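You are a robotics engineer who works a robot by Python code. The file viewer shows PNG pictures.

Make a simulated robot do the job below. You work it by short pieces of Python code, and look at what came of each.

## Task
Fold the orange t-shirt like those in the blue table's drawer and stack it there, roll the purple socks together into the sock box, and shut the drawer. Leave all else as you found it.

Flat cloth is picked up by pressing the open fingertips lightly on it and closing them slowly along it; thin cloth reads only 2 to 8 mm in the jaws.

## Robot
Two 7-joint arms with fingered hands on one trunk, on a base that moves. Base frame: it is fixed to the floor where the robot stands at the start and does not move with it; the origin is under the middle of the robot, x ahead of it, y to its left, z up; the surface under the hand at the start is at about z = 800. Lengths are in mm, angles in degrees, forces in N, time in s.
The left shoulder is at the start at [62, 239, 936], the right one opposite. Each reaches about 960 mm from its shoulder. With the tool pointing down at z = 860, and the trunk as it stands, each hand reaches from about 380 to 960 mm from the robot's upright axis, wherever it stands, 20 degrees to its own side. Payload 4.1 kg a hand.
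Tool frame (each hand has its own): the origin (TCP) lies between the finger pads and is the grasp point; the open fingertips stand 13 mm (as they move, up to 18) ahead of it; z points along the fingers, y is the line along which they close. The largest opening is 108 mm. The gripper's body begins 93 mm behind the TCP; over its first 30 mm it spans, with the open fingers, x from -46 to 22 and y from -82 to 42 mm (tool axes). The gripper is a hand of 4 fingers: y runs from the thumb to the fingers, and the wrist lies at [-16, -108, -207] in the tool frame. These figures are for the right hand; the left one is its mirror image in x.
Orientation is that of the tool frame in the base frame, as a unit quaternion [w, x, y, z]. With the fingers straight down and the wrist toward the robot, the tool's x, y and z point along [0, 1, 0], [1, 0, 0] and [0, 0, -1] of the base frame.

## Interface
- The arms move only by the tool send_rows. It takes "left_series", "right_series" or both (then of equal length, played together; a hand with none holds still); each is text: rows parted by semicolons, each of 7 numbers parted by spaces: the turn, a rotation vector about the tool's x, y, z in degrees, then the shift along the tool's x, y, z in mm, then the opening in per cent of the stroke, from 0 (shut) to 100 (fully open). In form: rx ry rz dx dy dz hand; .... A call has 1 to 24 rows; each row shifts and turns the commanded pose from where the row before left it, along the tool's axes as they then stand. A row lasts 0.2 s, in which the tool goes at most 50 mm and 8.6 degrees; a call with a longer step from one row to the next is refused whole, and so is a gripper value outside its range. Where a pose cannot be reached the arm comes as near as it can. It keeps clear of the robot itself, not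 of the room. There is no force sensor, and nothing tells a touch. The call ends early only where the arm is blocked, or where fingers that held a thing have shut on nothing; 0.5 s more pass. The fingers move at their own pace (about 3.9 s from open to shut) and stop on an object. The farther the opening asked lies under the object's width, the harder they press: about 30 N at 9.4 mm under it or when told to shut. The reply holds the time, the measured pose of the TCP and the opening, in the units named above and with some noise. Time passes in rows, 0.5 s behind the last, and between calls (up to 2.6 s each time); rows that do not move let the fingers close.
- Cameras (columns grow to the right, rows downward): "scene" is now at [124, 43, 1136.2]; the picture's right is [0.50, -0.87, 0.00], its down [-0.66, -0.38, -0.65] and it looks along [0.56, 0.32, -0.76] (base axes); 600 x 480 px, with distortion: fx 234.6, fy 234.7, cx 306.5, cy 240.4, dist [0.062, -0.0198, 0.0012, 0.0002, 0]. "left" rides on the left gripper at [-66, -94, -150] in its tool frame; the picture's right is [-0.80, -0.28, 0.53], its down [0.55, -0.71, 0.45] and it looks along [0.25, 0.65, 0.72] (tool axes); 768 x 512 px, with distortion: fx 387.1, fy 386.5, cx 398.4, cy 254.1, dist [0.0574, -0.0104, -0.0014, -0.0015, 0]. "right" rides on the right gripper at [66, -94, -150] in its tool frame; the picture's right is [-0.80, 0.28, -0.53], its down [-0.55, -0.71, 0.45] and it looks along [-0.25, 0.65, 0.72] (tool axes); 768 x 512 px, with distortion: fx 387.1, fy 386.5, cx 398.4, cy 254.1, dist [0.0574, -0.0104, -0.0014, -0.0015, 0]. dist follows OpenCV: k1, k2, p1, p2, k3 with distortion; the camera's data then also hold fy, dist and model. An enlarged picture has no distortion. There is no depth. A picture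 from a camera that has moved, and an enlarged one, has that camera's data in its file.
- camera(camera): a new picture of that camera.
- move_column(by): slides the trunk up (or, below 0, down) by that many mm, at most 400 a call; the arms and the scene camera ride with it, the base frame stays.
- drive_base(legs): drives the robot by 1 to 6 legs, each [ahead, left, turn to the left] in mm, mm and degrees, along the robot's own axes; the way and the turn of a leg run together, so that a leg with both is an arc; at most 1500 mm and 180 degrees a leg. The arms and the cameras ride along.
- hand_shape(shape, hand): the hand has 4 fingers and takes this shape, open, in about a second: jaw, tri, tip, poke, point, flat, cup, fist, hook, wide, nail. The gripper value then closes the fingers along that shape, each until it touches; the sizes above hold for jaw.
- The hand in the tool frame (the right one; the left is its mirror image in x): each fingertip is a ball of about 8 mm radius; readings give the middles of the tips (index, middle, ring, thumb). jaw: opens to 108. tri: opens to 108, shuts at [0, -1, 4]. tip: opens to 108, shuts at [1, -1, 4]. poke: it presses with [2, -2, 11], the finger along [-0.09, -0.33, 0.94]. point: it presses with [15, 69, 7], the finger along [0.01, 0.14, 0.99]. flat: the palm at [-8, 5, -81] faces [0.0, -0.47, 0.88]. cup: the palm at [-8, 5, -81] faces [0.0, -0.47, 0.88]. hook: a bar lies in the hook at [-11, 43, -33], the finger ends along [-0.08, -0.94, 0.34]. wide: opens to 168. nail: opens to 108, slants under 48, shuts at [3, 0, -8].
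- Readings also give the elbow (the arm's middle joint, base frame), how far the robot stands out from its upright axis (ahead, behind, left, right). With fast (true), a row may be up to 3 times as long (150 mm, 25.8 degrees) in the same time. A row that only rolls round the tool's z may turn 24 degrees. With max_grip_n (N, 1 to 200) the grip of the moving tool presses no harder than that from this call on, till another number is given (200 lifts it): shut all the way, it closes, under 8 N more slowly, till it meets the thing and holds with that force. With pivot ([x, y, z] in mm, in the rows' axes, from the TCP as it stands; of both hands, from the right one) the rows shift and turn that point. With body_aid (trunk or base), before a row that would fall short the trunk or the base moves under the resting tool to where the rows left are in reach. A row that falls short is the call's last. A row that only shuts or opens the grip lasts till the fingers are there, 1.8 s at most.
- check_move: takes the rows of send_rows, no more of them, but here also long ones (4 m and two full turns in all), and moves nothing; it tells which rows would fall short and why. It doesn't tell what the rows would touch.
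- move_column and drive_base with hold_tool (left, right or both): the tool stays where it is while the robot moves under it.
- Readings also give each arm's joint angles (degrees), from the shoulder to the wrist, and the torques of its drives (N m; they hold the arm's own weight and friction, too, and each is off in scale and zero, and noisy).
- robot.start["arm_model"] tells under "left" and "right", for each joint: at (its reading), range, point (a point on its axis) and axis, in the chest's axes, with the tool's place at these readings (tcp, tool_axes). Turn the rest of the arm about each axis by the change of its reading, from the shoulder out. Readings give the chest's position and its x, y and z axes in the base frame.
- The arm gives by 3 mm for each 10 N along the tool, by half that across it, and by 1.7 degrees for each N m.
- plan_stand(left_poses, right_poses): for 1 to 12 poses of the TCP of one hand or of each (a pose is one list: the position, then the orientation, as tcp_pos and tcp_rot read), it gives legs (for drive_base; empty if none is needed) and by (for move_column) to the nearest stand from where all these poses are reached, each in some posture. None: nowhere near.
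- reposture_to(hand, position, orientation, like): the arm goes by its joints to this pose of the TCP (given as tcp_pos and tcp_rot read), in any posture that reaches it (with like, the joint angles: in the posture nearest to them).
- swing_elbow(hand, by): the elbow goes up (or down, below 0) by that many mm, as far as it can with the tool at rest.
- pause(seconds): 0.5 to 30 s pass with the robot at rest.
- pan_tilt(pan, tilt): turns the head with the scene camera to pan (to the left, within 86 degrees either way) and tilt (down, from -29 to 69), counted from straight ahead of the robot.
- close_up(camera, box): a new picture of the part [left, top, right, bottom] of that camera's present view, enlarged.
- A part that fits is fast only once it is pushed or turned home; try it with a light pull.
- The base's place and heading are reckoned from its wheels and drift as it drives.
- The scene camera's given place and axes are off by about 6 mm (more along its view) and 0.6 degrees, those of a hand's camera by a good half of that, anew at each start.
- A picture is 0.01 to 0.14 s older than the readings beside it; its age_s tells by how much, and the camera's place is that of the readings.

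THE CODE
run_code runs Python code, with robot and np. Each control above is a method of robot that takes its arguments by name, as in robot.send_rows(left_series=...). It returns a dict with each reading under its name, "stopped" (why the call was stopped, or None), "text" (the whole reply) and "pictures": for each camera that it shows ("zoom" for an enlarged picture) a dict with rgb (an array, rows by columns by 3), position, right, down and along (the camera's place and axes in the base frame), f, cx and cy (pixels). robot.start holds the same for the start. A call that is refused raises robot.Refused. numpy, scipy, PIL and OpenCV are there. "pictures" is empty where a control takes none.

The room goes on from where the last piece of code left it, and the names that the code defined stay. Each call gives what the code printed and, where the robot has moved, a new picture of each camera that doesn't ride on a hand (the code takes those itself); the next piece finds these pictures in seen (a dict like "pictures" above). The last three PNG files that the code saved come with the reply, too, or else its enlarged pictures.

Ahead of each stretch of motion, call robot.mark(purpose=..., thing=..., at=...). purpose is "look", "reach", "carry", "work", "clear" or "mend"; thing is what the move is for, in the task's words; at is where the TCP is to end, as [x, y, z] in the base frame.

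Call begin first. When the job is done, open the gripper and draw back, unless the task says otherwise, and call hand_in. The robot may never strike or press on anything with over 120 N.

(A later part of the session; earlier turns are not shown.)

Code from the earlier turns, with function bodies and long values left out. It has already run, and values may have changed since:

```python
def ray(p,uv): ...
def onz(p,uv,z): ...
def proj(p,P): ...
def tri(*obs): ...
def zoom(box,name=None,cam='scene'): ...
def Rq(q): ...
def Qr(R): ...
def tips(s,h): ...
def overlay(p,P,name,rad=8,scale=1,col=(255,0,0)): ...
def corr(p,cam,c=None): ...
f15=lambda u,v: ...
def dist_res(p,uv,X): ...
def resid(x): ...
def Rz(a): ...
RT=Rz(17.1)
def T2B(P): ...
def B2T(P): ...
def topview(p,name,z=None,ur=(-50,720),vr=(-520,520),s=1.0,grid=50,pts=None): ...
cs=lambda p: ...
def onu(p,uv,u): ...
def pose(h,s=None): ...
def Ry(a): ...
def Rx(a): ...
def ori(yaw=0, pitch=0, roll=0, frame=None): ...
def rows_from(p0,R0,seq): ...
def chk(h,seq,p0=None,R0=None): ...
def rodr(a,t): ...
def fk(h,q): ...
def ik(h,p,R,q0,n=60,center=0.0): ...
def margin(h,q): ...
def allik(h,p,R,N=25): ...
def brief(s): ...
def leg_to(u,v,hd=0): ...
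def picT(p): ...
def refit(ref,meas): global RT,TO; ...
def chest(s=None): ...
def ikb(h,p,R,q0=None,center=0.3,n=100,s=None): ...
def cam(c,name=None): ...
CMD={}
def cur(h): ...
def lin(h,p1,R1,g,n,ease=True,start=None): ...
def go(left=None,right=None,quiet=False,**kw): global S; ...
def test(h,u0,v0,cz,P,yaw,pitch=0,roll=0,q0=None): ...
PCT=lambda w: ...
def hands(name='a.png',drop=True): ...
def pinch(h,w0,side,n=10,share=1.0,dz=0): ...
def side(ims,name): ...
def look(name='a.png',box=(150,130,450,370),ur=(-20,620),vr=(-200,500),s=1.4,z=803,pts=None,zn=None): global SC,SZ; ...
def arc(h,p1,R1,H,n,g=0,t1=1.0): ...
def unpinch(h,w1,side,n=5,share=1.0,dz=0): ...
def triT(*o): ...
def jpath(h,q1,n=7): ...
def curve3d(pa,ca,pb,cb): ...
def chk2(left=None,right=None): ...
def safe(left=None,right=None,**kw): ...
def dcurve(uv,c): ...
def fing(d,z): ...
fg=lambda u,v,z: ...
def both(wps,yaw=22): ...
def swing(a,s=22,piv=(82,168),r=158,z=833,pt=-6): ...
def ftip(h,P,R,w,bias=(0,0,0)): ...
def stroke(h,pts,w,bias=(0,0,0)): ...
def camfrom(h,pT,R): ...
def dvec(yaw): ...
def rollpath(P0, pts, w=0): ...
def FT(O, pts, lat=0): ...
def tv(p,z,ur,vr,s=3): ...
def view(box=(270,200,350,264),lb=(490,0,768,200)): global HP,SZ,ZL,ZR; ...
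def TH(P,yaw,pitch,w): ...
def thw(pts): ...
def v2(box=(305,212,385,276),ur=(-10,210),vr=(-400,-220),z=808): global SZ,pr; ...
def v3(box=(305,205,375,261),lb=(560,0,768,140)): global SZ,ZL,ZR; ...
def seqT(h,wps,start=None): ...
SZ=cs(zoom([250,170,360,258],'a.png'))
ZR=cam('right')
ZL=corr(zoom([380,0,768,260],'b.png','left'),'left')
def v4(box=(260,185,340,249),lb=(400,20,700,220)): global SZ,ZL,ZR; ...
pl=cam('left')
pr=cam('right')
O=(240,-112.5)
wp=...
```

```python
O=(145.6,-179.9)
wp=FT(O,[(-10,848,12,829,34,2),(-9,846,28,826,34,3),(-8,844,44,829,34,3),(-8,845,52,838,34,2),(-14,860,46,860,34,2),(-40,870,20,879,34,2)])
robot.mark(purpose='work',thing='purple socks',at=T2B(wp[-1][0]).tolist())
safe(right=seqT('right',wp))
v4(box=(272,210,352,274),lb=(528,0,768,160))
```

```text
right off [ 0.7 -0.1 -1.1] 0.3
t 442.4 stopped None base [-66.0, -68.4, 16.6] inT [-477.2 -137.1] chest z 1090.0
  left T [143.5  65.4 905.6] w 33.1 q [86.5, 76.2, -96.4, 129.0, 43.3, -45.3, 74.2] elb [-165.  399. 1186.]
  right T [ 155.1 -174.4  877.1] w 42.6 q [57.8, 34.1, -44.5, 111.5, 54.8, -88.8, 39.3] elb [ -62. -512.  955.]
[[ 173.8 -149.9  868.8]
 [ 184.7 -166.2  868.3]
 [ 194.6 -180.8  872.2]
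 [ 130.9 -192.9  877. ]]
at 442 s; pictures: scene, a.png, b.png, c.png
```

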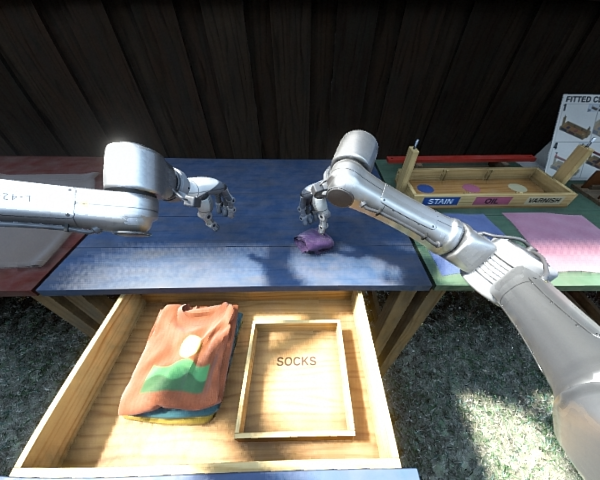

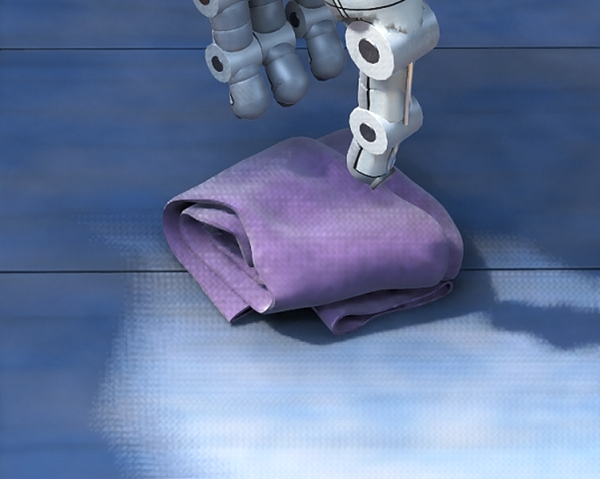

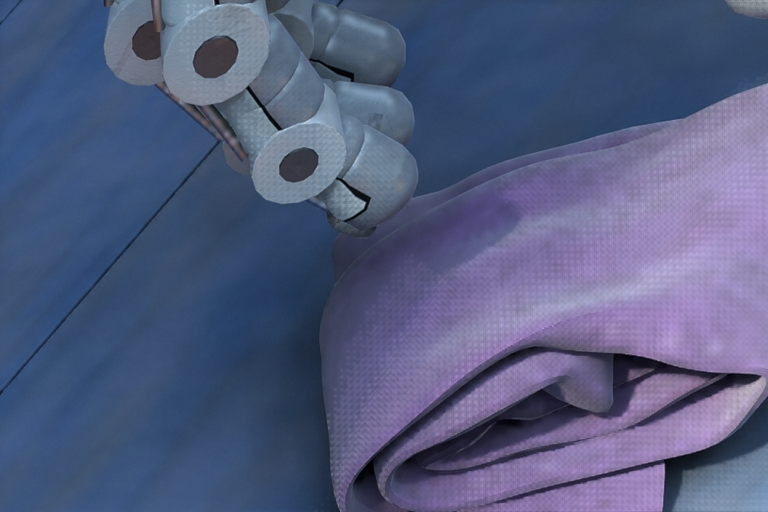

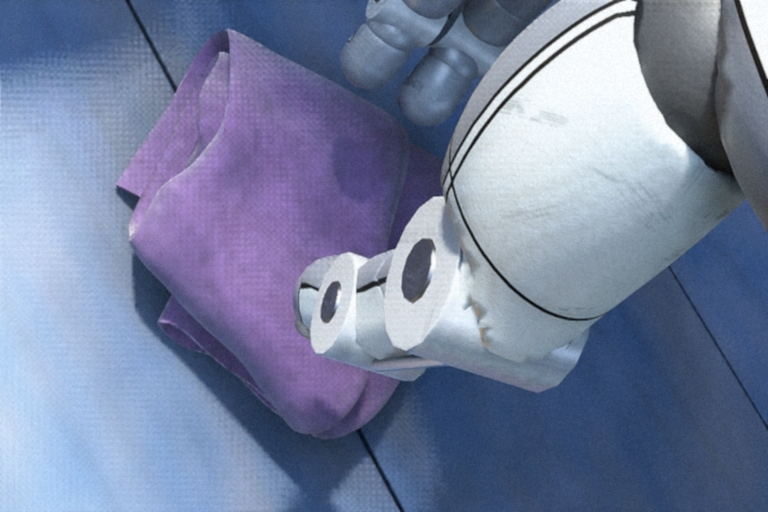

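```python
for nm,a,b in [('near rear',(166,207),(226,32)),('near front',(262,311),(132,240)),('outer cuff',(232,322),(118,187)),('inner cuff L',(333,333),(160,323)),('far front',(455,275),(325,437)),('far rear outer',(305,138),(408,140))]:
    print(nm,triT((SZ,a),(ZR,b)))
pr=cam('right'); SC=cam('scene'); SB=cs(zoom([210,290,400,450],'a.png'))
side([tv(p,822,(70,250),(-260,-90),3) for p in (SZ,pr)],'c.png')
topview([SB],'b.png',z=722,ur=(-340,20),vr=(-350,60),s=1.8)
```

```text
near rear (array([ 167.7, -117.3,  817.9]), [0.3, 0.3])
near front (array([ 118.6, -157. ,  810.4]), [2.2, 2.2])
outer cuff (array([ 124.5, -143.4,  798.1]), [0.0, 0.0])
inner cuff L (array([ 118.3, -182.2,  798.9]), [0.1, 0.1])
far front (array([ 142. , -230.9,  806.6]), [0.5, 0.5])
far rear outer (array([ 201.3, -172.5,  824.8]), [0.2, 0.2])
at 442 s; pictures: a.png, c.png, b.png
```

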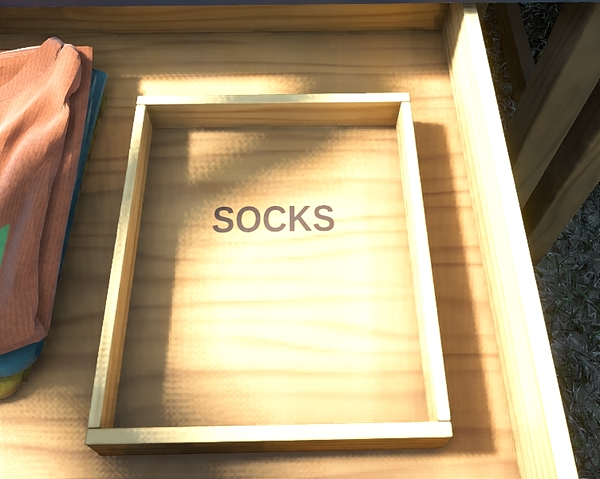

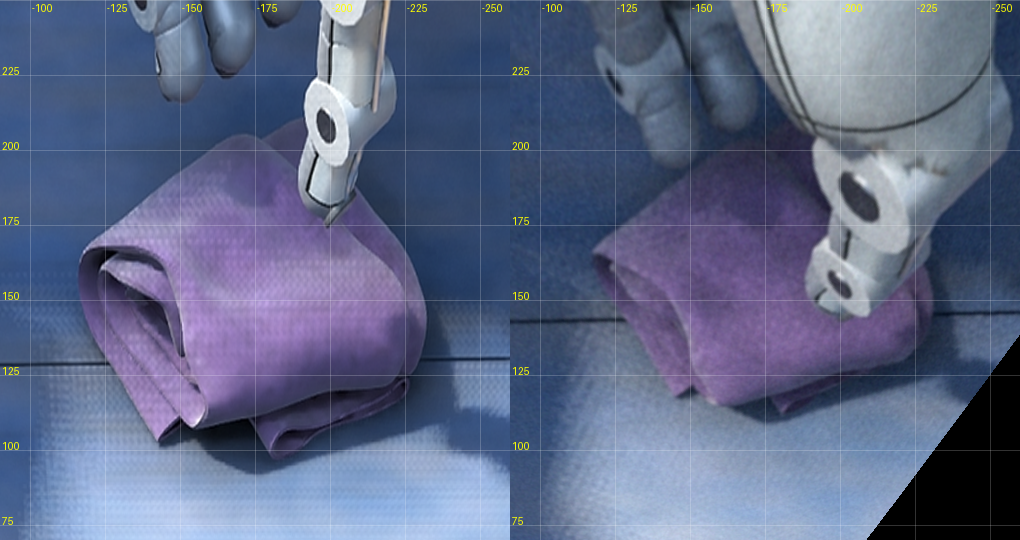

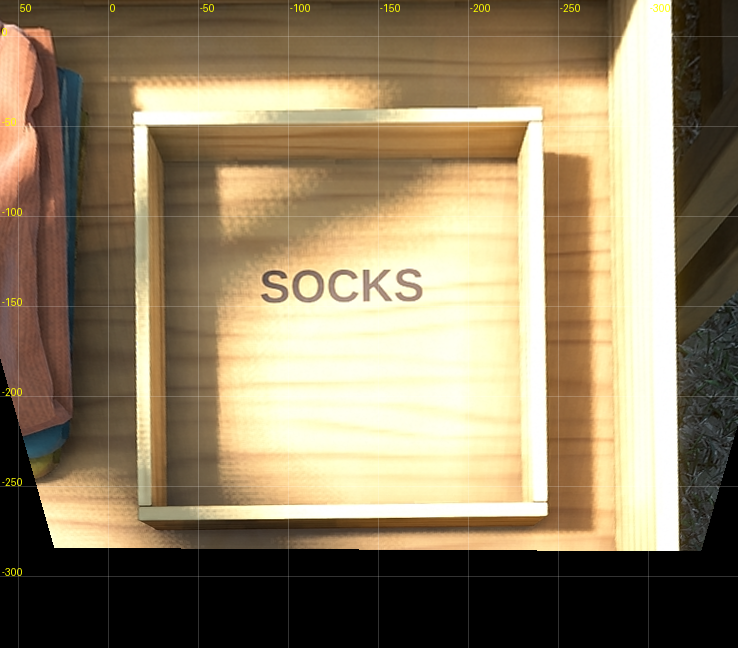

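```python
O=(185.7,-146.6)
wp=FT(O,[(-10,860,48,876,30,2),(-18,834,42,859,28,2),(-17,810,41,840,28,2),(-4,809,40,834,28,3),(9,810.5,39,829,28,3),(16,815,39,828,28,3),(16,815,39,828,28,1)])
robot.mark(purpose='reach',thing='purple socks',at=T2B(wp[-1][0]).tolist())
safe(right=seqT('right',wp),max_grip_n=8)
v4(box=(272,210,352,274),lb=(528,0,768,160))
```

```text
right off [ 0.5 -0.1 -0.5] 0.3
t 446.1 stopped None base [-66.0, -68.4, 16.6] inT [-477.2 -137.1] chest z 1090.0
  left T [143.4  65.5 905.7] w 33.1 q [86.5, 76.2, -96.4, 129.0, 43.3, -45.3, 74.2] elb [-165.  399. 1186.]
  right T [ 163.3 -158.7  824.3] w 16.8 q [63.5, 25.7, -49.5, 92.6, 62.4, -96.9, 39.9] elb [ -38. -449.  966.]
[[ 168.2 -147.   815.3]
 [ 178.6 -161.6  814.4]
 [ 183.9 -178.3  817. ]
 [ 152.9 -164.7  827.6]]
at 446 s; pictures: scene, a.png, b.png, c.png
```

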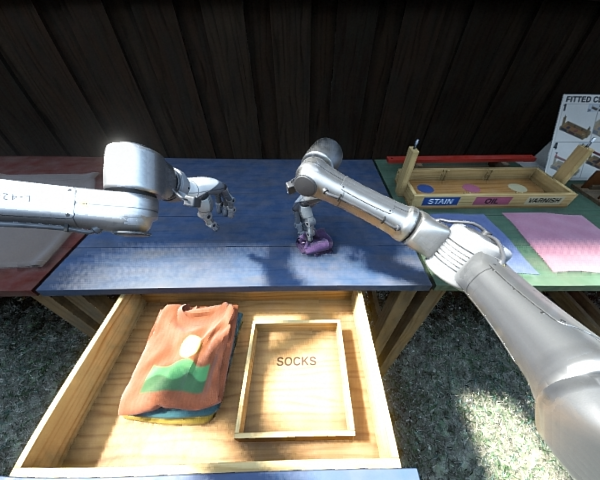

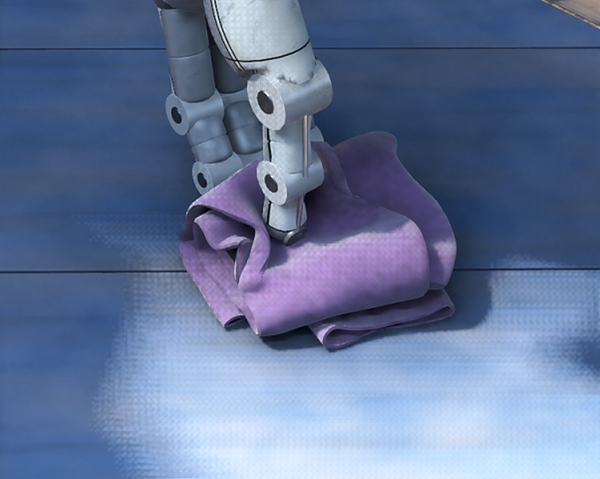

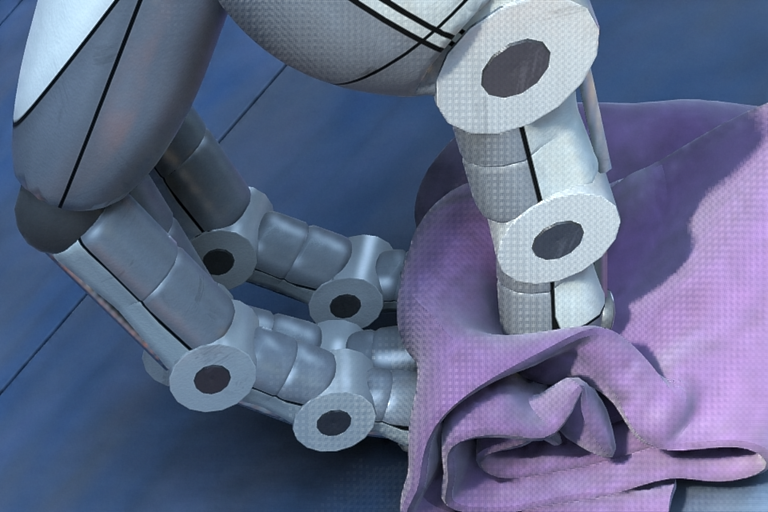

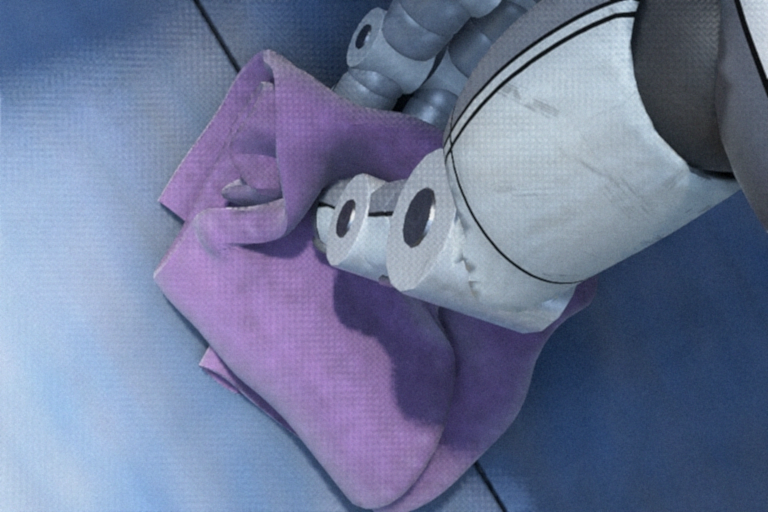

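```python
P0=B2T(cur('right')[0]); R0=cur('right')[1]
wp=[(P0+[0,0,2],R0,4,2),(P0+[0,0,14],R0,0,2),(P0+[0,0,45],R0,0,2),(P0+[4,10,80],ori(26,-25,3),0,2)]
robot.mark(purpose='carry',thing='purple socks',at=T2B([-145,-120,698]).tolist())
safe(right=seqT('right',wp))
v4(box=(272,180,362,252),lb=(468,0,768,200))
```

```text
right off [ 0.2  0.1 -0.5] 0.1
t 448.6 stopped None base [-66.0, -68.4, 16.6] inT [-477.2 -137.1] chest z 1089.2
  left T [143.3  65.5 905.8] w 33.1 q [86.6, 76.2, -96.4, 129.0, 43.5, -45.4, 74.2] elb [-165.  399. 1185.]
  right T [ 167.  -148.5  904.3] w 11.0 q [71.9, 27.9, -49.0, 93.2, 69.7, -99.8, 45.1] elb [ -19. -447. 1024.]
[[ 170.5 -135.9  896.8]
 [ 178.9 -151.   894.7]
 [ 185.5 -170.2  899.2]
 [ 155.4 -154.4  907.5]]
at 449 s; pictures: scene, a.png, b.png, c.png
```

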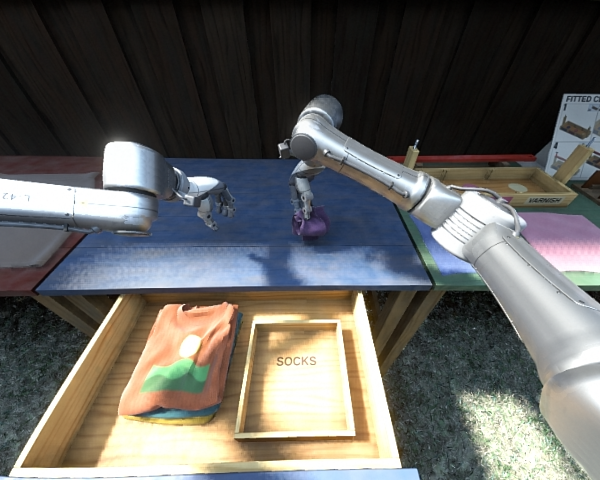

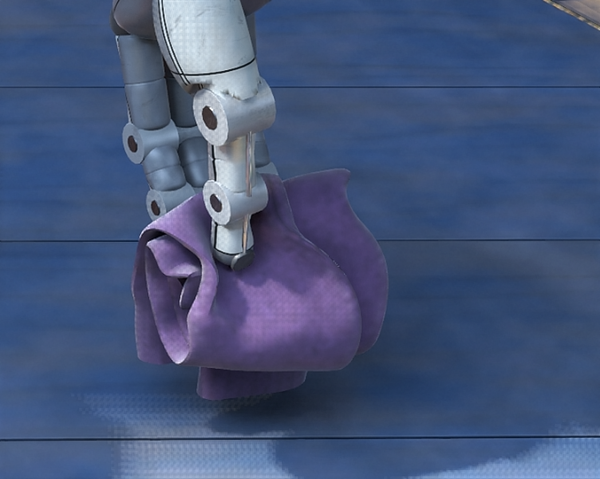

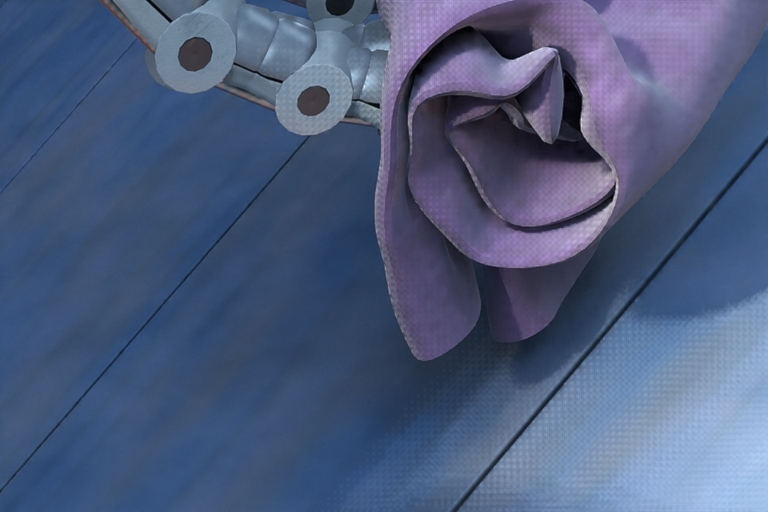

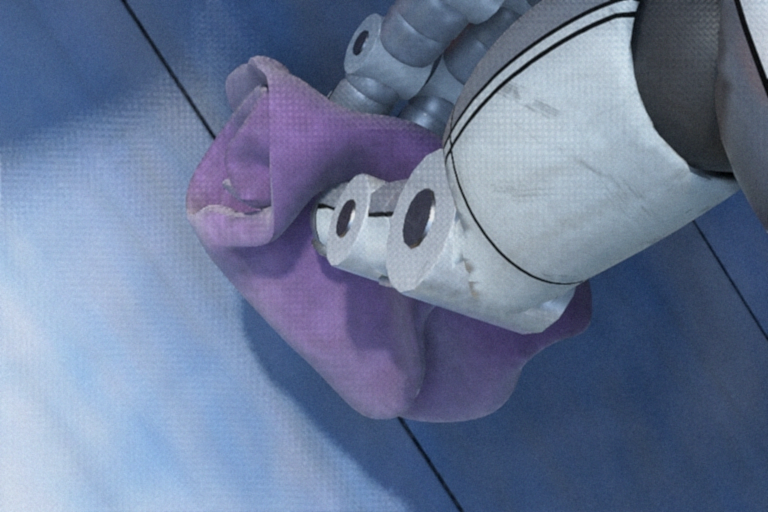

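```python
S=robot.drive_base(legs=[leg_to(-845,-135,0)]); CMD.clear(); brief(S)
SC=cam('scene'); SB=cs(zoom([230,170,410,330],'a.png'))
topview([SB],'b.png',z=722,ur=(-420,20),vr=(-350,100),s=1.5)
ZR=cam('right','c.png')
```

```text
t 452.8 stopped None base [-424.0, -171.8, 16.2] inT [-849.9 -135.2] chest z 1089.2
  left T [-225.9   65.7  905.4] w 33.1 q [86.6, 76.2, -96.4, 129.0, 43.5, -45.4, 74.2] elb [-534.  401. 1185.]
  right T [-203.1 -148.5  903.4] w 11.0 q [71.9, 27.9, -48.9, 93.1, 69.7, -99.7, 45.1] elb [-391. -446. 1024.]
at 453 s; pictures: scene, a.png, b.png, c.png
```

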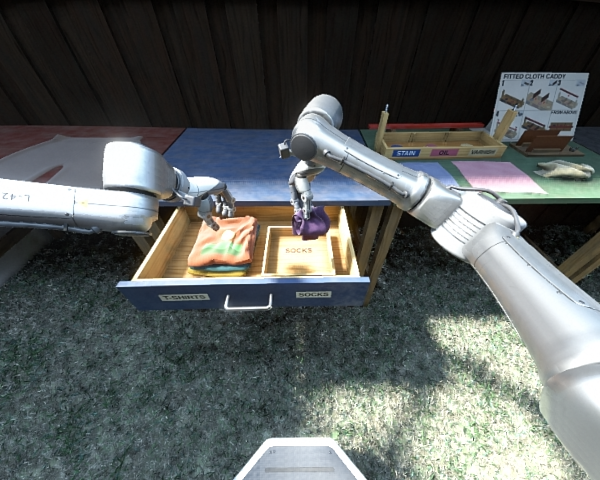

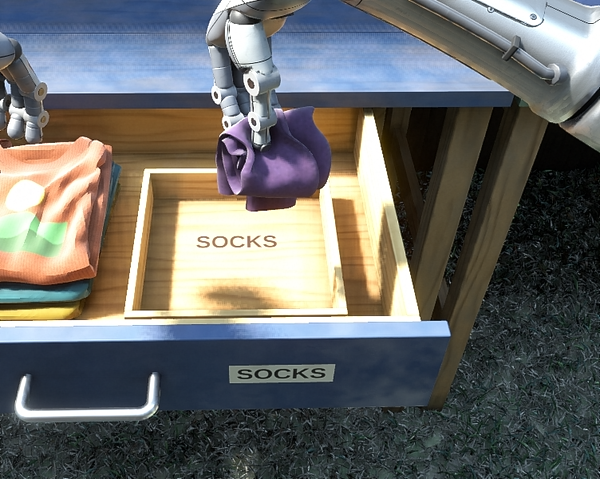

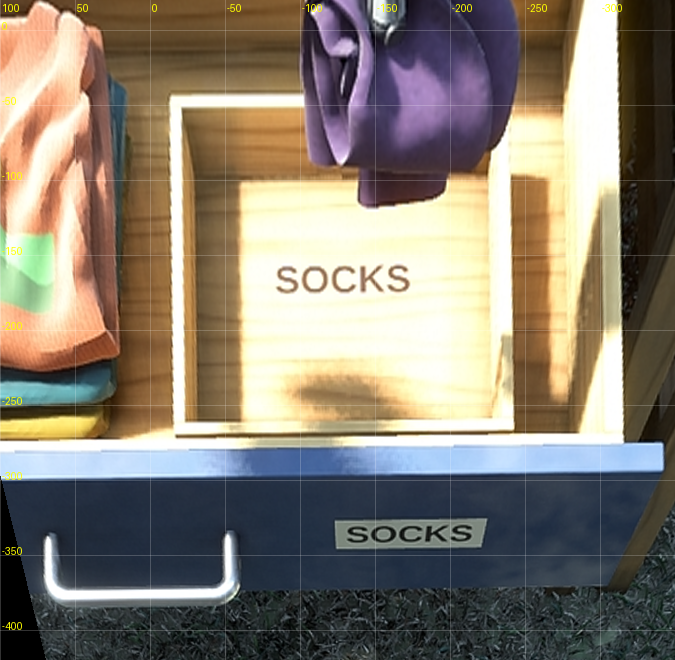

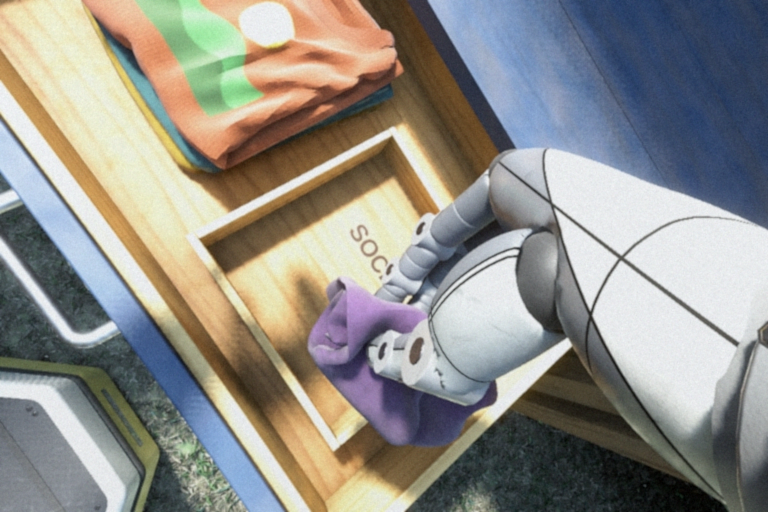

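```python
Rb=ori(14,-25,3)
wp=[([-204,-135,880],ori(23,-25,3),0,1),([-205,-118,830],ori(17,-25,3),0,2),([-205,-114,785],Rb,0,2),([-202,-113,756],Rb,0,2),([-193,-111,739],Rb,0,2),([-182,-108,724],Rb,0,2),([-171,-106,710],Rb,0,2),([-166,-105,702],Rb,0,2)]
robot.mark(purpose='carry',thing='purple socks',at=T2B(wp[-1][0]).tolist())
safe(right=seqT('right',wp))
SB=cs(zoom([255,205,345,285],'a.png')); ZR=cam('right','c.png'); ZL=cam('left','b.png'); print(B2T(tips(S,'right')))
```

```text
right off [ 0.3 -0.1  0.3] 0.2
t 456.4 stopped None base [-423.9, -171.7, 16.2] inT [-849.7 -135.1] chest z 1089.3
  left T [-226.3   65.7  905.8] w 33.1 q [86.6, 76.2, -96.4, 129.0, 43.5, -45.4, 74.2] elb [-534.  401. 1185.]
  right T [-165.7 -105.1  702.3] w 11.0 q [62.7, 15.1, -59.7, 70.8, 54.1, -81.4, 47.7] elb [-414. -379.  935.]
[[-159.6  -93.6  694.7]
 [-154.6 -110.1  692.7]
 [-152.2 -130.2  697.2]
 [-178.3 -108.5  705.5]]
at 456 s; pictures: scene, a.png, c.png, b.png
```

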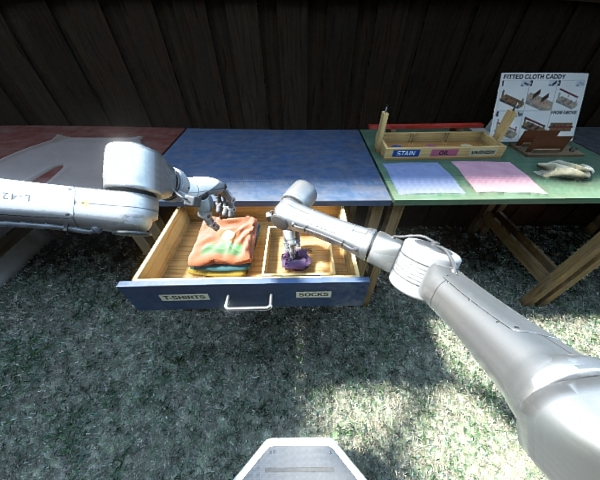

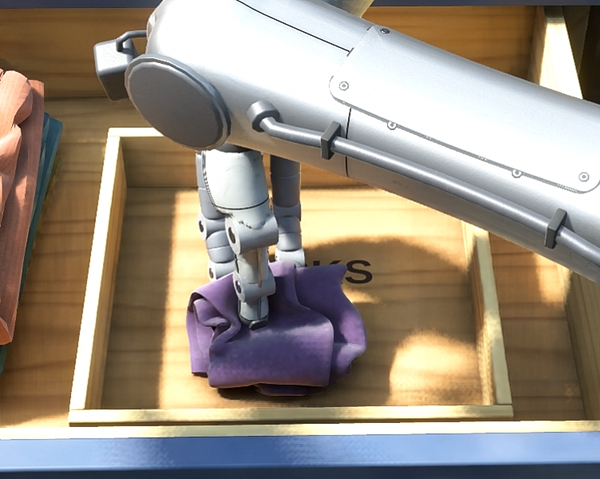

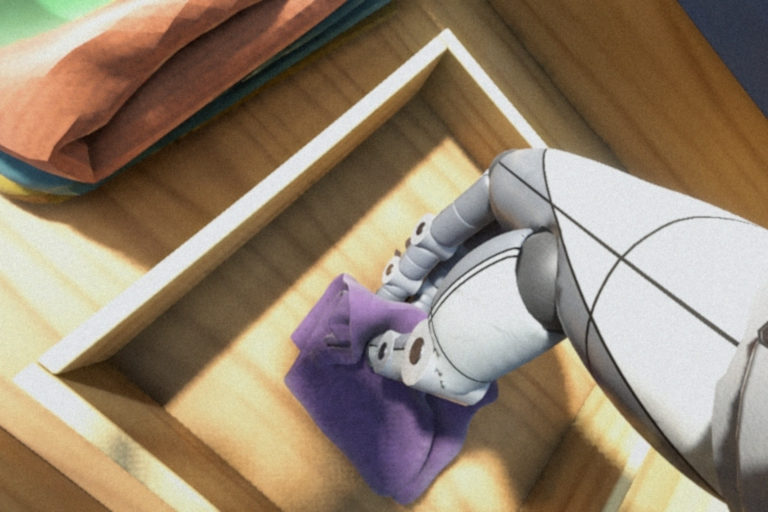

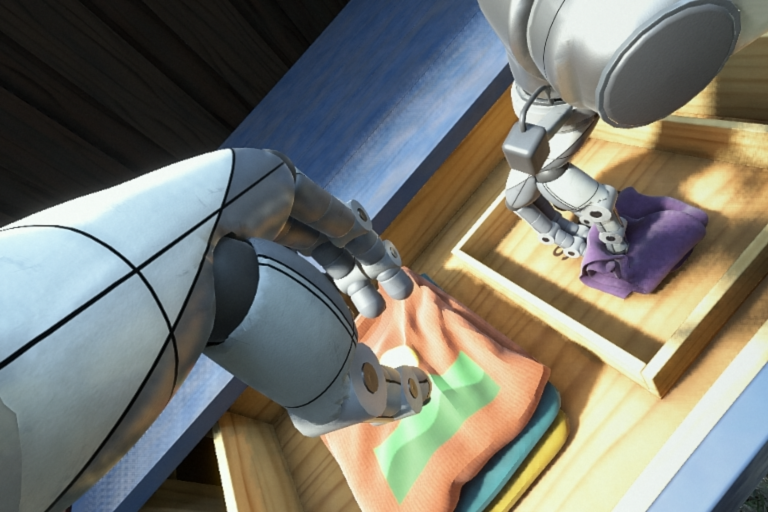

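```python
O=(-166,-105)
wp=FT(O,[(-21,688,13,704,14,3),(-38,687,13,709,14,4),(-42,698,12,722,14,2),(-40,735,15,756,14,2)])+[([-185,-135,820],ori(16,-14,3),44,2),([-235,-210,885],ori(20,-4,3),44,3),([-300,-300,910],ori(20,5,0),44,3)]
for q in wp: print(np.round(q[0],1),round(q[2],1))
robot.mark(purpose='clear',thing='purple socks',at=T2B(wp[-1][0]).tolist())
safe(right=seqT('right',wp))
SB=cs(zoom([255,215,335,279],'a.png')); ZL=corr(zoom([520,130,768,330],'b.png','left'),'left'); SH=cs(zoom([180,200,340,328],'c.png'))
```

```text
[-160.7 -103.9  699.4] 21.6
[-152.5 -101.8  701.4] 39.5
[-150.  -101.2  713.4] 43.1
[-152.6 -101.9  749. ] 42.9
[-185 -135  820] 44
[-235 -210  885] 44
[-300 -300  910] 44
  right off [-1.  -1.3  0.8] 0.4
t 460.7 stopped None base [-423.9, -171.8, 16.2] inT [-849.8 -135.2] chest z 1089.4
  left T [-226.4   64.9  906.2] w 33.1 q [86.6, 76.2, -96.4, 128.8, 43.5, -45.2, 74.1] elb [-533.  401. 1185.]
  right T [-301.  -301.3  910.8] w 44.7 q [44.9, 57.4, -40.2, 141.4, 44.7, -86.8, 58.7] elb [-532. -653.  974.]
at 461 s; pictures: scene, a.png, b.png, c.png
```

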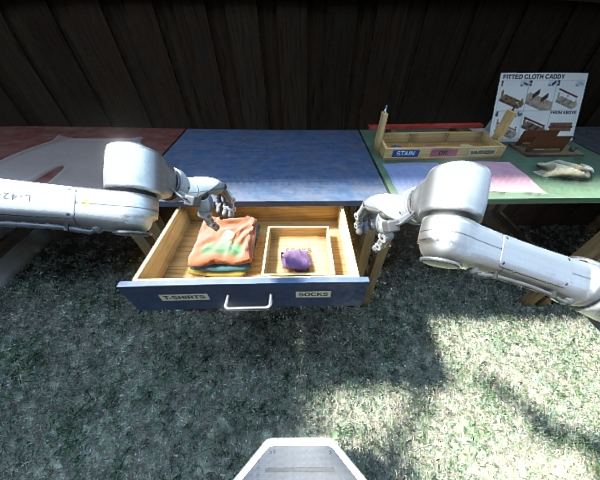

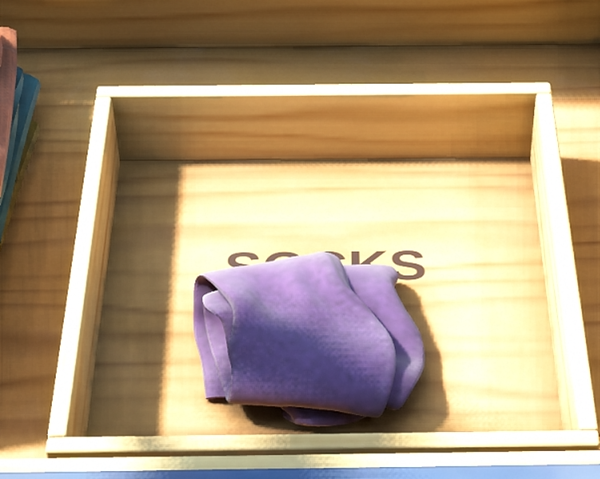

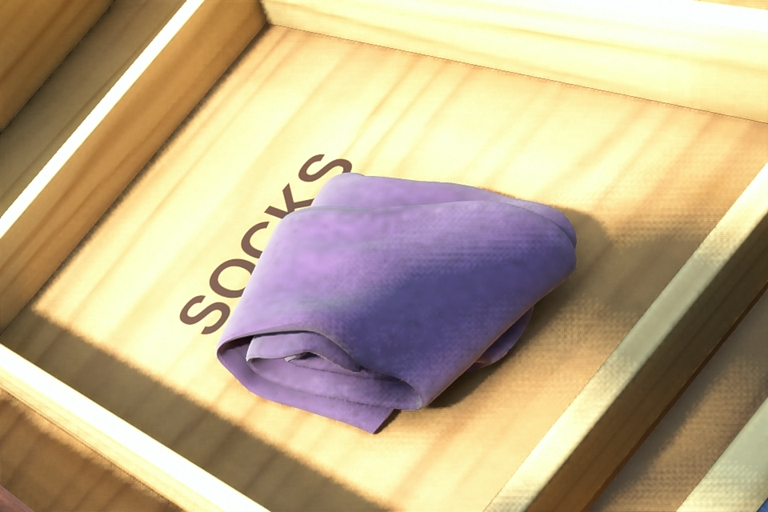

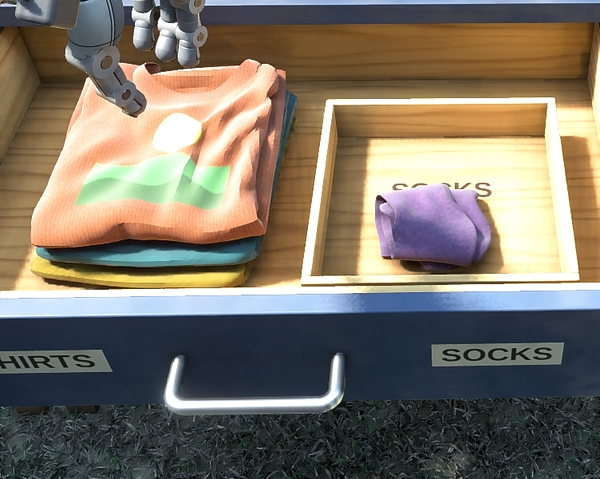

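```python
pl=cam('left','a.png'); ZS=cs(zoom([180,200,270,272],'b.png'))
print('bar',B2T(onz(SH,np.array([[185,406],[325,404.]]),715)))
ql=S['left_joint angles']
for u0,cz in [(-850,1089),(-900,1089),(-950,1089),(-850,1150)]:
    print(u0,cz)
    for P,yw,pt in [((-380,20,860),-8,15),((-415,5,790),0,35),((-415,0,745),0,50),((-369,0,706),0,50),((-200,0,706),0,50),((-30,0,706),0,50)]:
        q,e,J=test('left',u0,-135,cz,P,yw,pt,q0=ql)
        print('  ',P,pt,np.round(q),np.round(e,1),'elb',J[3].round(),'wr',J[5].round())
```

```text
bar [[-373.8   55.3  715. ]
 [-372.7  -46.2  715. ]]
-850 1089
   (-380, 20, 860) 15 [ 107.   61. -145.  142.   -7.  -62.  139.] 53.7 elb [-474.  315. 1248.] wr [-483.   75. 1012.]
   (-415, 5, 790) 35 [-10.  21. -48. 140. -47. -67.  49.] 0.0 elb [-832.  217.  727.] wr [-622.   21.  897.]
   (-415, 0, 745) 50 [-12.  31. -52. 123. -76. -55.  86.] 0.0 elb [-842.  279.  754.] wr [-643.   16.  795.]
   (-369, 0, 706) 50 [ -7.  30. -50. 113. -76. -52.  93.] 0.0 elb [-809.  272.  747.] wr [-597.   16.  756.]
   (-200, 0, 706) 50 [ 10.  22. -40.  94. -66. -41.  91.] 0.0 elb [-687.  223.  737.] wr [-428.   16.  756.]
   (-30, 0, 706) 50 [ 31.  17. -36.  60. -72. -30. 109.] 0.0 elb [-547.  176.  788.] wr [-258.   16.  756.]
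-900 1089
   (-380, 20, 860) 15 [ 111.   58. -145.  142.   -1.  -63.  139.] 11.5 elb [-521.  297. 1270.] wr [-523.   60. 1028.]
   (-415, 5, 790) 35 [ -4.  19. -44. 136. -40. -68.  48.] 0.0 elb [-834.  210.  721.] wr [-622.   21.  897.]
   (-415, 0, 745) 50 [ -8.  28. -48. 120. -70. -51.  83.] 0.0 elb [-861.  261.  742.] wr [-643.   16.  795.]
   (-369, 0, 706) 50 [ -3.  27. -46. 109. -72. -48.  91.] 0.0 elb [-828.  255.  737.] wr [-597.   16.  756.]
   (-200, 0, 706) 50 [ 15.  20. -38.  86. -65. -38.  93.] 0.0 elb [-698.  210.  745.] wr [-428.   16.  756.]
   (-30, 0, 706) 50 [ 41.  17. -42.  46. -76. -29. 124.] 0.0 elb [-547.  163.  828.] wr [-258.   16.  756.]
-950 1089
   (-380, 20, 860) 15 [ 54.  62. -71. 139.  16. -79.  86.] 0.0 elb [-621.  386. 1015.] wr [-534.   58. 1032.]
   (-415, 5, 790) 35 [  3.  19. -40. 130. -35. -68.  48.] 0.0 elb [-836.  211.  724.] wr [-622.   21.  897.]
   (-415, 0, 745) 50 [ -2.  26. -44. 115. -65. -49.  81.] 0.0 elb [-873.  249.  735.] wr [-643.   16.  795.]
   (-369, 0, 706) 50 [  2.  24. -43. 103. -69. -45.  90.] 0.0 elb [-841.  241.  734.] wr [-597.   16.  756.]
   (-200, 0, 706) 50 [ 21.  19. -36.  76. -66. -35.  97.] 0.0 elb [-708.  196.  757.] wr [-428.   16.  756.]
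   (-30, 0, 706) 50 [ 54.  16. -61.  24. -77. -29. 149.] 0.0 elb [-543.  126.  887.] wr [-258.   16.  756.]
-850 1150
   (-380, 20, 860) 15 [  97.   54. -145.  142.  -11.  -75.  142.] 23.6 elb [-441.  298. 1250.] wr [-515.   65. 1018.]
   (-415, 5, 790) 35 [-12.  27. -50. 131. -53. -60.  64.] 0.0 elb [-842.  254.  803.] wr [-622.   21.  897.]
   (-415, 0, 745) 50 [ -9.  34. -56. 113. -82. -57. 100.] 0.0 elb [-826.  292.  820.] wr [-643.   16.  795.]
   (-369, 0, 706) 50 [ -4.  31. -54. 103. -83. -54. 107.] 0.0 elb [-790.  281.  811.] wr [-597.   16.  756.]
   (-200, 0, 706) 50 [ 11.  23. -44.  83. -77. -41. 108.] 0.0 elb [-679.  229.  802.] wr [-428.   16.  756.]
   (-30, 0, 706) 50 [ 36.  19. -50.  48. -79. -35. 131.] 0.0 elb [-525.  179.  867.] wr [-258.   16.  756.]
at 461 s; pictures: a.png, b.png
```

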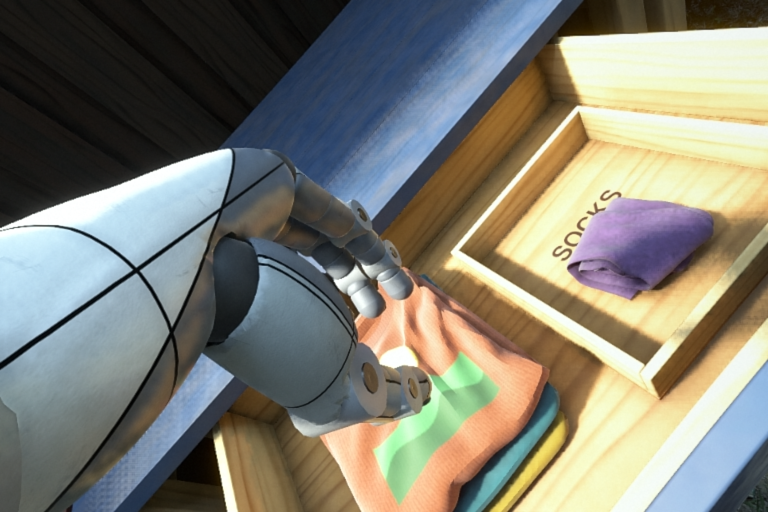

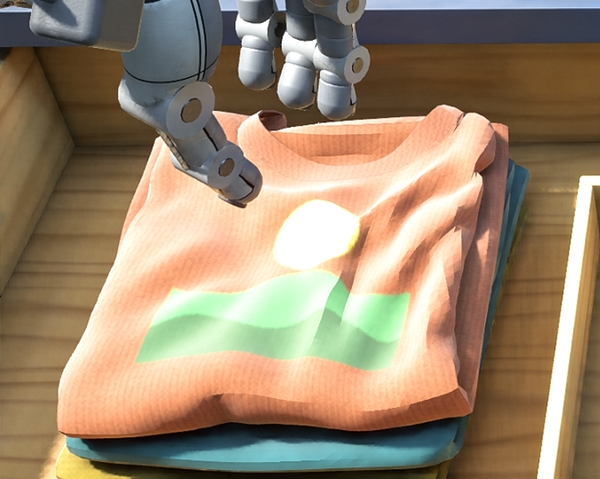

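```python
LH=ori(0,50); G=np.array([-370,1,706.]); zt=LH[:,2]@RT
wp=[([-255,30,872],ori(-16,12),36,2),([-310,-5,838],ori(-10,21),38,3),([-368,-12,818],ori(-6,30),38,3),([-408,-5,790],ori(-2,40),38,3),(G-55*zt,LH,38,3)]
sq=seqT('left',wp); print(chk2(left=sq))
robot.mark(purpose='reach',thing='drawer',at=T2B(G).tolist())
ok=safe(left=sq)
pl=cam('left','a.png'); SH=cs(zoom([190,230,310,326],'b.png'))
```

```text
every row is in reach
  left off [ 0.8  0.3 -1. ] 0.4
t 464.8 stopped None base [-423.9, -171.7, 16.2] inT [-849.7 -135.1] chest z 1089.1
  left T [-411.3    1.3  740.4] w 35.1 q [21.9, 45.8, -90.8, 124.4, -65.9, -92.0, 101.9] elb [-640.  349.  826.]
  right T [-300.6 -301.3  910.3] w 44.7 q [45.1, 57.4, -40.2, 141.1, 45.1, -86.9, 58.6] elb [-531. -652.  974.]
at 465 s; pictures: scene, a.png, b.png
```

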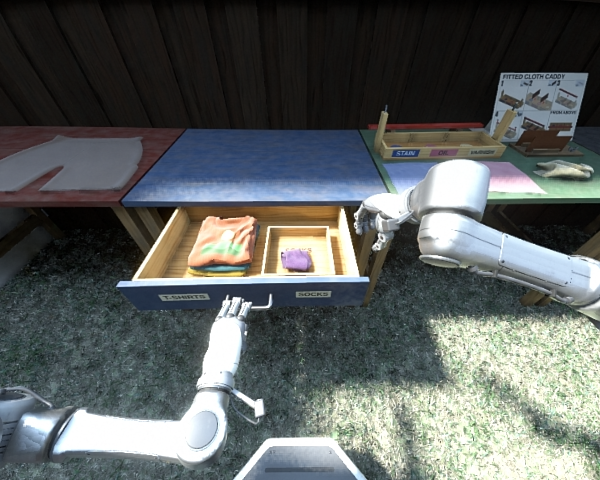

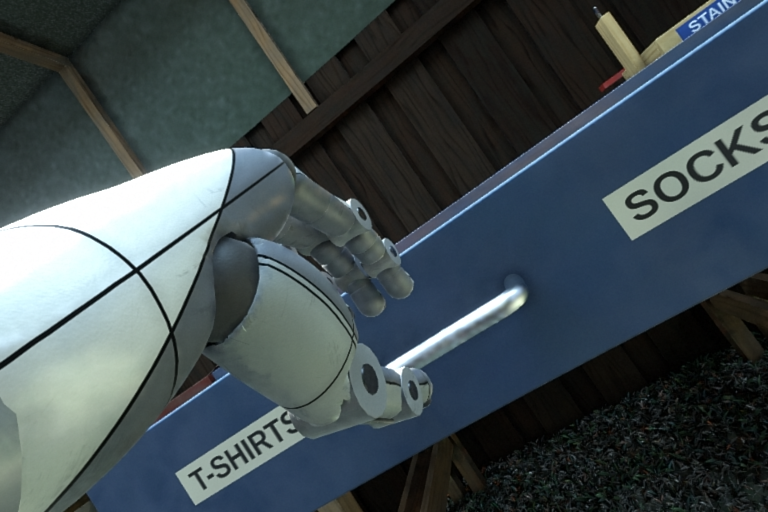

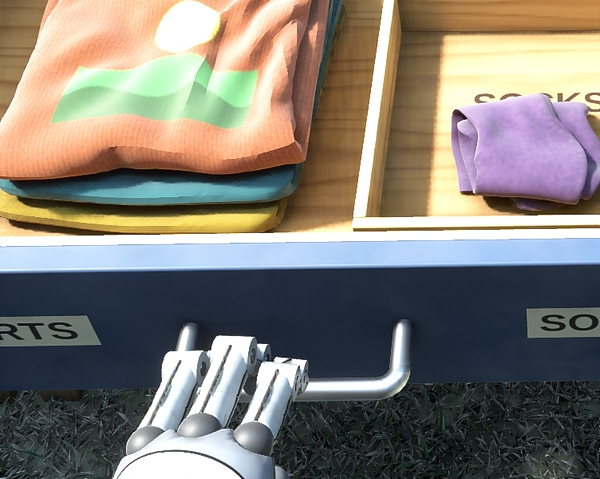

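```python
print(curve3d(SH,[(320,390),(350,390),(375,389)],pl,[(400,366),(450,337),(505,305)]))
print(triT((SH,(402,324)),(pl,(513,281))))
```

```text
[[-375.6  -11.9  718.1    0. ]
 [-375.5  -28.1  717.8    0. ]
 [-374.8  -41.5  717.4    0.1]]
(array([-334.8,  -53.2,  718.8]), [0.6, 0.6])
at 465 s; pictures: none, as the robot has not moved
```

```python
G=np.array([-372,1,707.5])
safe(left=seqT('left',[(G-20*zt,LH,38,2),(G,LH,38,2),(G,LH,4,7)]),max_grip_n=20)
print(B2T(tips(S,'left')))
if 4<S['left_width']<22:
    robot.mark(purpose='work',thing='drawer',at=T2B(G+[340,0,0]).tolist())
    sq=lin('left',T2B(G+[305,0,0]),LH,0,20,ease=True)
    safe(left=sq)
pl=cam('left','a.png'); SH=cs(zoom([130,150,390,300],'b.png'))
```

```text
left off [ 3.7  0.3 -1.1] 0.3
t 468.9 stopped None base [-423.9, -171.7, 16.2] inT [-849.7 -135.1] chest z 1089.3
  left T [-368.3    1.3  706.4] w 7.5 q [24.3, 45.0, -89.0, 115.9, -62.6, -87.4, 108.3] elb [-624.  342.  828.]
  right T [-299.7 -301.5  909.9] w 44.7 q [44.9, 57.4, -40.3, 141.3, 44.5, -86.7, 58.6] elb [-532. -653.  973.]
[[-358.9   -7.3  712.3]
 [-359.    11.4  713.9]
 [-360.1   28.3  715.7]
 [-370.7   -0.5  701.6]]
  left off [ 1.4  0.6 -3.7] 0.4
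t 473.4 stopped None base [-423.9, -171.8, 16.2] inT [-849.8 -135.2] chest z 1089.2
  left T [-65.6   1.6 703.8] w 2.6 q [46.5, 35.4, -80.5, 73.6, -46.3, -57.1, 124.4] elb [-488.  263.  881.]
  right T [-299.7 -301.1  909.4] w 44.7 q [44.9, 57.4, -40.3, 141.5, 44.4, -86.8, 58.7] elb [-532. -653.  973.]
at 473 s; pictures: scene, a.png, b.png
```

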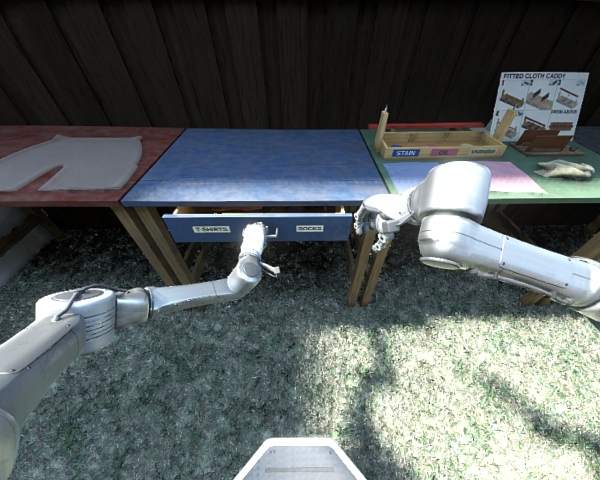

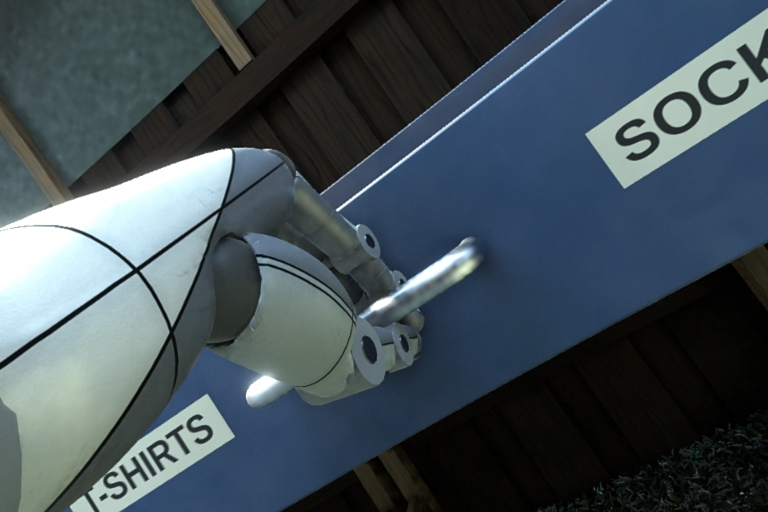

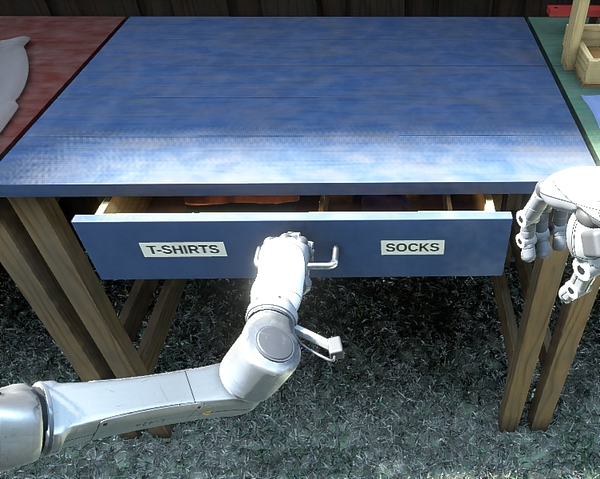

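```python
Z1=cs(zoom([240,195,330,255],'b.png'))
print('post',triT((SH,(335,248)),(pl,(468,243))))
print('label',triT((SH,(381,254)),(pl,(624,187))),triT((SH,(382,240)),(pl,(585,133))))
print('table edge',B2T(onz(SH,np.array([[300,182.]]),799.5)),'panel top',B2T(onz(SH,np.array([[300,211.],[300,219]]),770)))
print(B2T(tips(S,'left')))
```

```text
post (array([-56.3, -48.6, 720.2]), [0.8, 0.8])
label (array([ -49.9, -118.3,  702.1]), [1.1, 1.1]) (array([ -48.4, -119.6,  730.9]), [2.0, 2.0])
table edge [[  7.9   5.  799.5]] panel top [[-26.6   4.4 770. ]
 [-46.1   2.  770. ]]
[[-61.2  -6.4 704.2]
 [-61.5  12.1 704.8]
 [-63.3  28.7 704.7]
 [-68.1  -0.1 698.2]]
at 473 s; pictures: b.png
```

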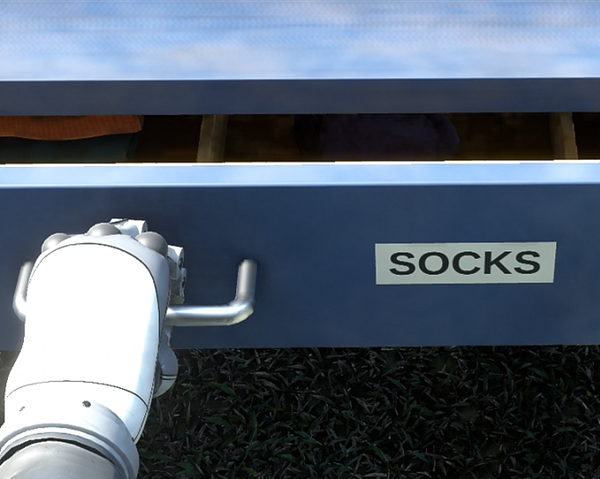

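```python
robot.mark(purpose='work',thing='drawer',at=T2B([-6,1,706]).tolist())
safe(left=lin('left',T2B([-19,1,706.5]),LH,0,6,ease=True))
for u in (-12,-6,0,5):
    safe(left=lin('left',T2B([u,1,706.5]),LH,0,2,ease=False))
    if S['stopped'] or B2T(pose('left')[0])[0]-u<-1.8: break
pl=cam('left','a.png'); SH=cs(zoom([130,150,390,300],'b.png')); Z1=cs(zoom([240,185,330,245],'c.png'))
```

```text
STOPPED time: 474.5
left_tcp_pos: [305.8, 184.3, 705.9]
left_tcp_rot: [0.254, 0.546, 0.722, 0.341]
left_width: 3.8
left_shape: jaw
left_fingertips: [[-8.9, 4.3, 3.6], [10.7, 5.8, 3.2], [27.1, 2.0, 1.1], [-0.8, -9.6, 2.6]]
left_joint angles: [47.6, 34.1, -80.1, 69.9, -46.4, -54.9, 125.5]
left_joint torques: [28.35, 9.07, 7.69, 2.4, -1.07, -1.13, 0.12]
left_elbow: [-180.0, 305.1, 883.0]
right_tcp_pos: [149.9, -176.1, 910.0]
right_tcp_rot: [0.02, 0.45, 0.892, 0.041]
right_width: 44.7
right_shape: jaw
right_fingertips: [[9.3, 28.6, 4.2], [-8.9, 28.7, 4.6], [-26.7, 29.9, 1.3], [-1.8, -30.2, 2.1]]
right_joi
t 474.5 stopped stopped in row 3 (left hand): the held thing left the tool; the commanded pose is now the measured one base [-423.9, -171.7, 16.2] inT [-849.7 -135.1] chest z 1089.4
  left T [-49.2   0.4 705.9] w 3.8 q [47.6, 34.1, -80.1, 69.9, -46.4, -54.9, 125.5] elb [-481.  253.  883.]
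  right T [-300.5 -301.3  910. ] w 44.7 q [44.8, 57.4, -40.3, 141.6, 44.4, -86.9, 58.8] elb [-532. -653.  973.]
STOPPED time: 476.4
left_tcp_pos: [341.0, 195.4, 704.5]
left_tcp_rot: [0.256, 0.542, 0.725, 0.339]
left_width: 0.3
left_shape: jaw
left_fingertips: [[-7.6, 3.0, 3.2], [10.5, 1.6, 1.8], [27.1, 2.0, 1.1], [-2.1, -6.3, 2.5]]
left_joint angles: [49.9, 30.7, -79.2, 60.4, -47.7, -49.9, 129.6]
left_joint torques: [33.46, 8.71, 9.33, 2.03, -1.24, -1.91, 0.29]
left_elbow: [-161.0, 285.0, 885.0]
right_tcp_pos: [150.4, -175.8, 909.6]
right_tcp_rot: [0.019, 0.449, 0.893, 0.04]
right_width: 44.7
right_shape: jaw
right_fingertips: [[9.3, 28.6, 4.2], [-8.9, 28.7, 4.6], [-26.7, 29.9, 1.3], [-1.8, -30.2, 2.1]]
right_j
t 476.4 stopped stopped in row 2 (left hand): the held thing left the tool; the commanded pose is now the measured one base [-423.9, -171.8, 16.2] inT [-849.8 -135.2] chest z 1089.2
  left T [-12.3   1.1 704.5] w 0.3 q [49.9, 30.7, -79.2, 60.4, -47.7, -49.9, 129.6] elb [-469.  229.  885.]
  right T [-299.9 -301.2  909.6] w 44.7 q [44.8, 57.4, -40.3, 141.6, 44.4, -86.9, 58.8] elb [-532. -653.  973.]
at 476 s; pictures: scene, a.png, b.png, c.png
```

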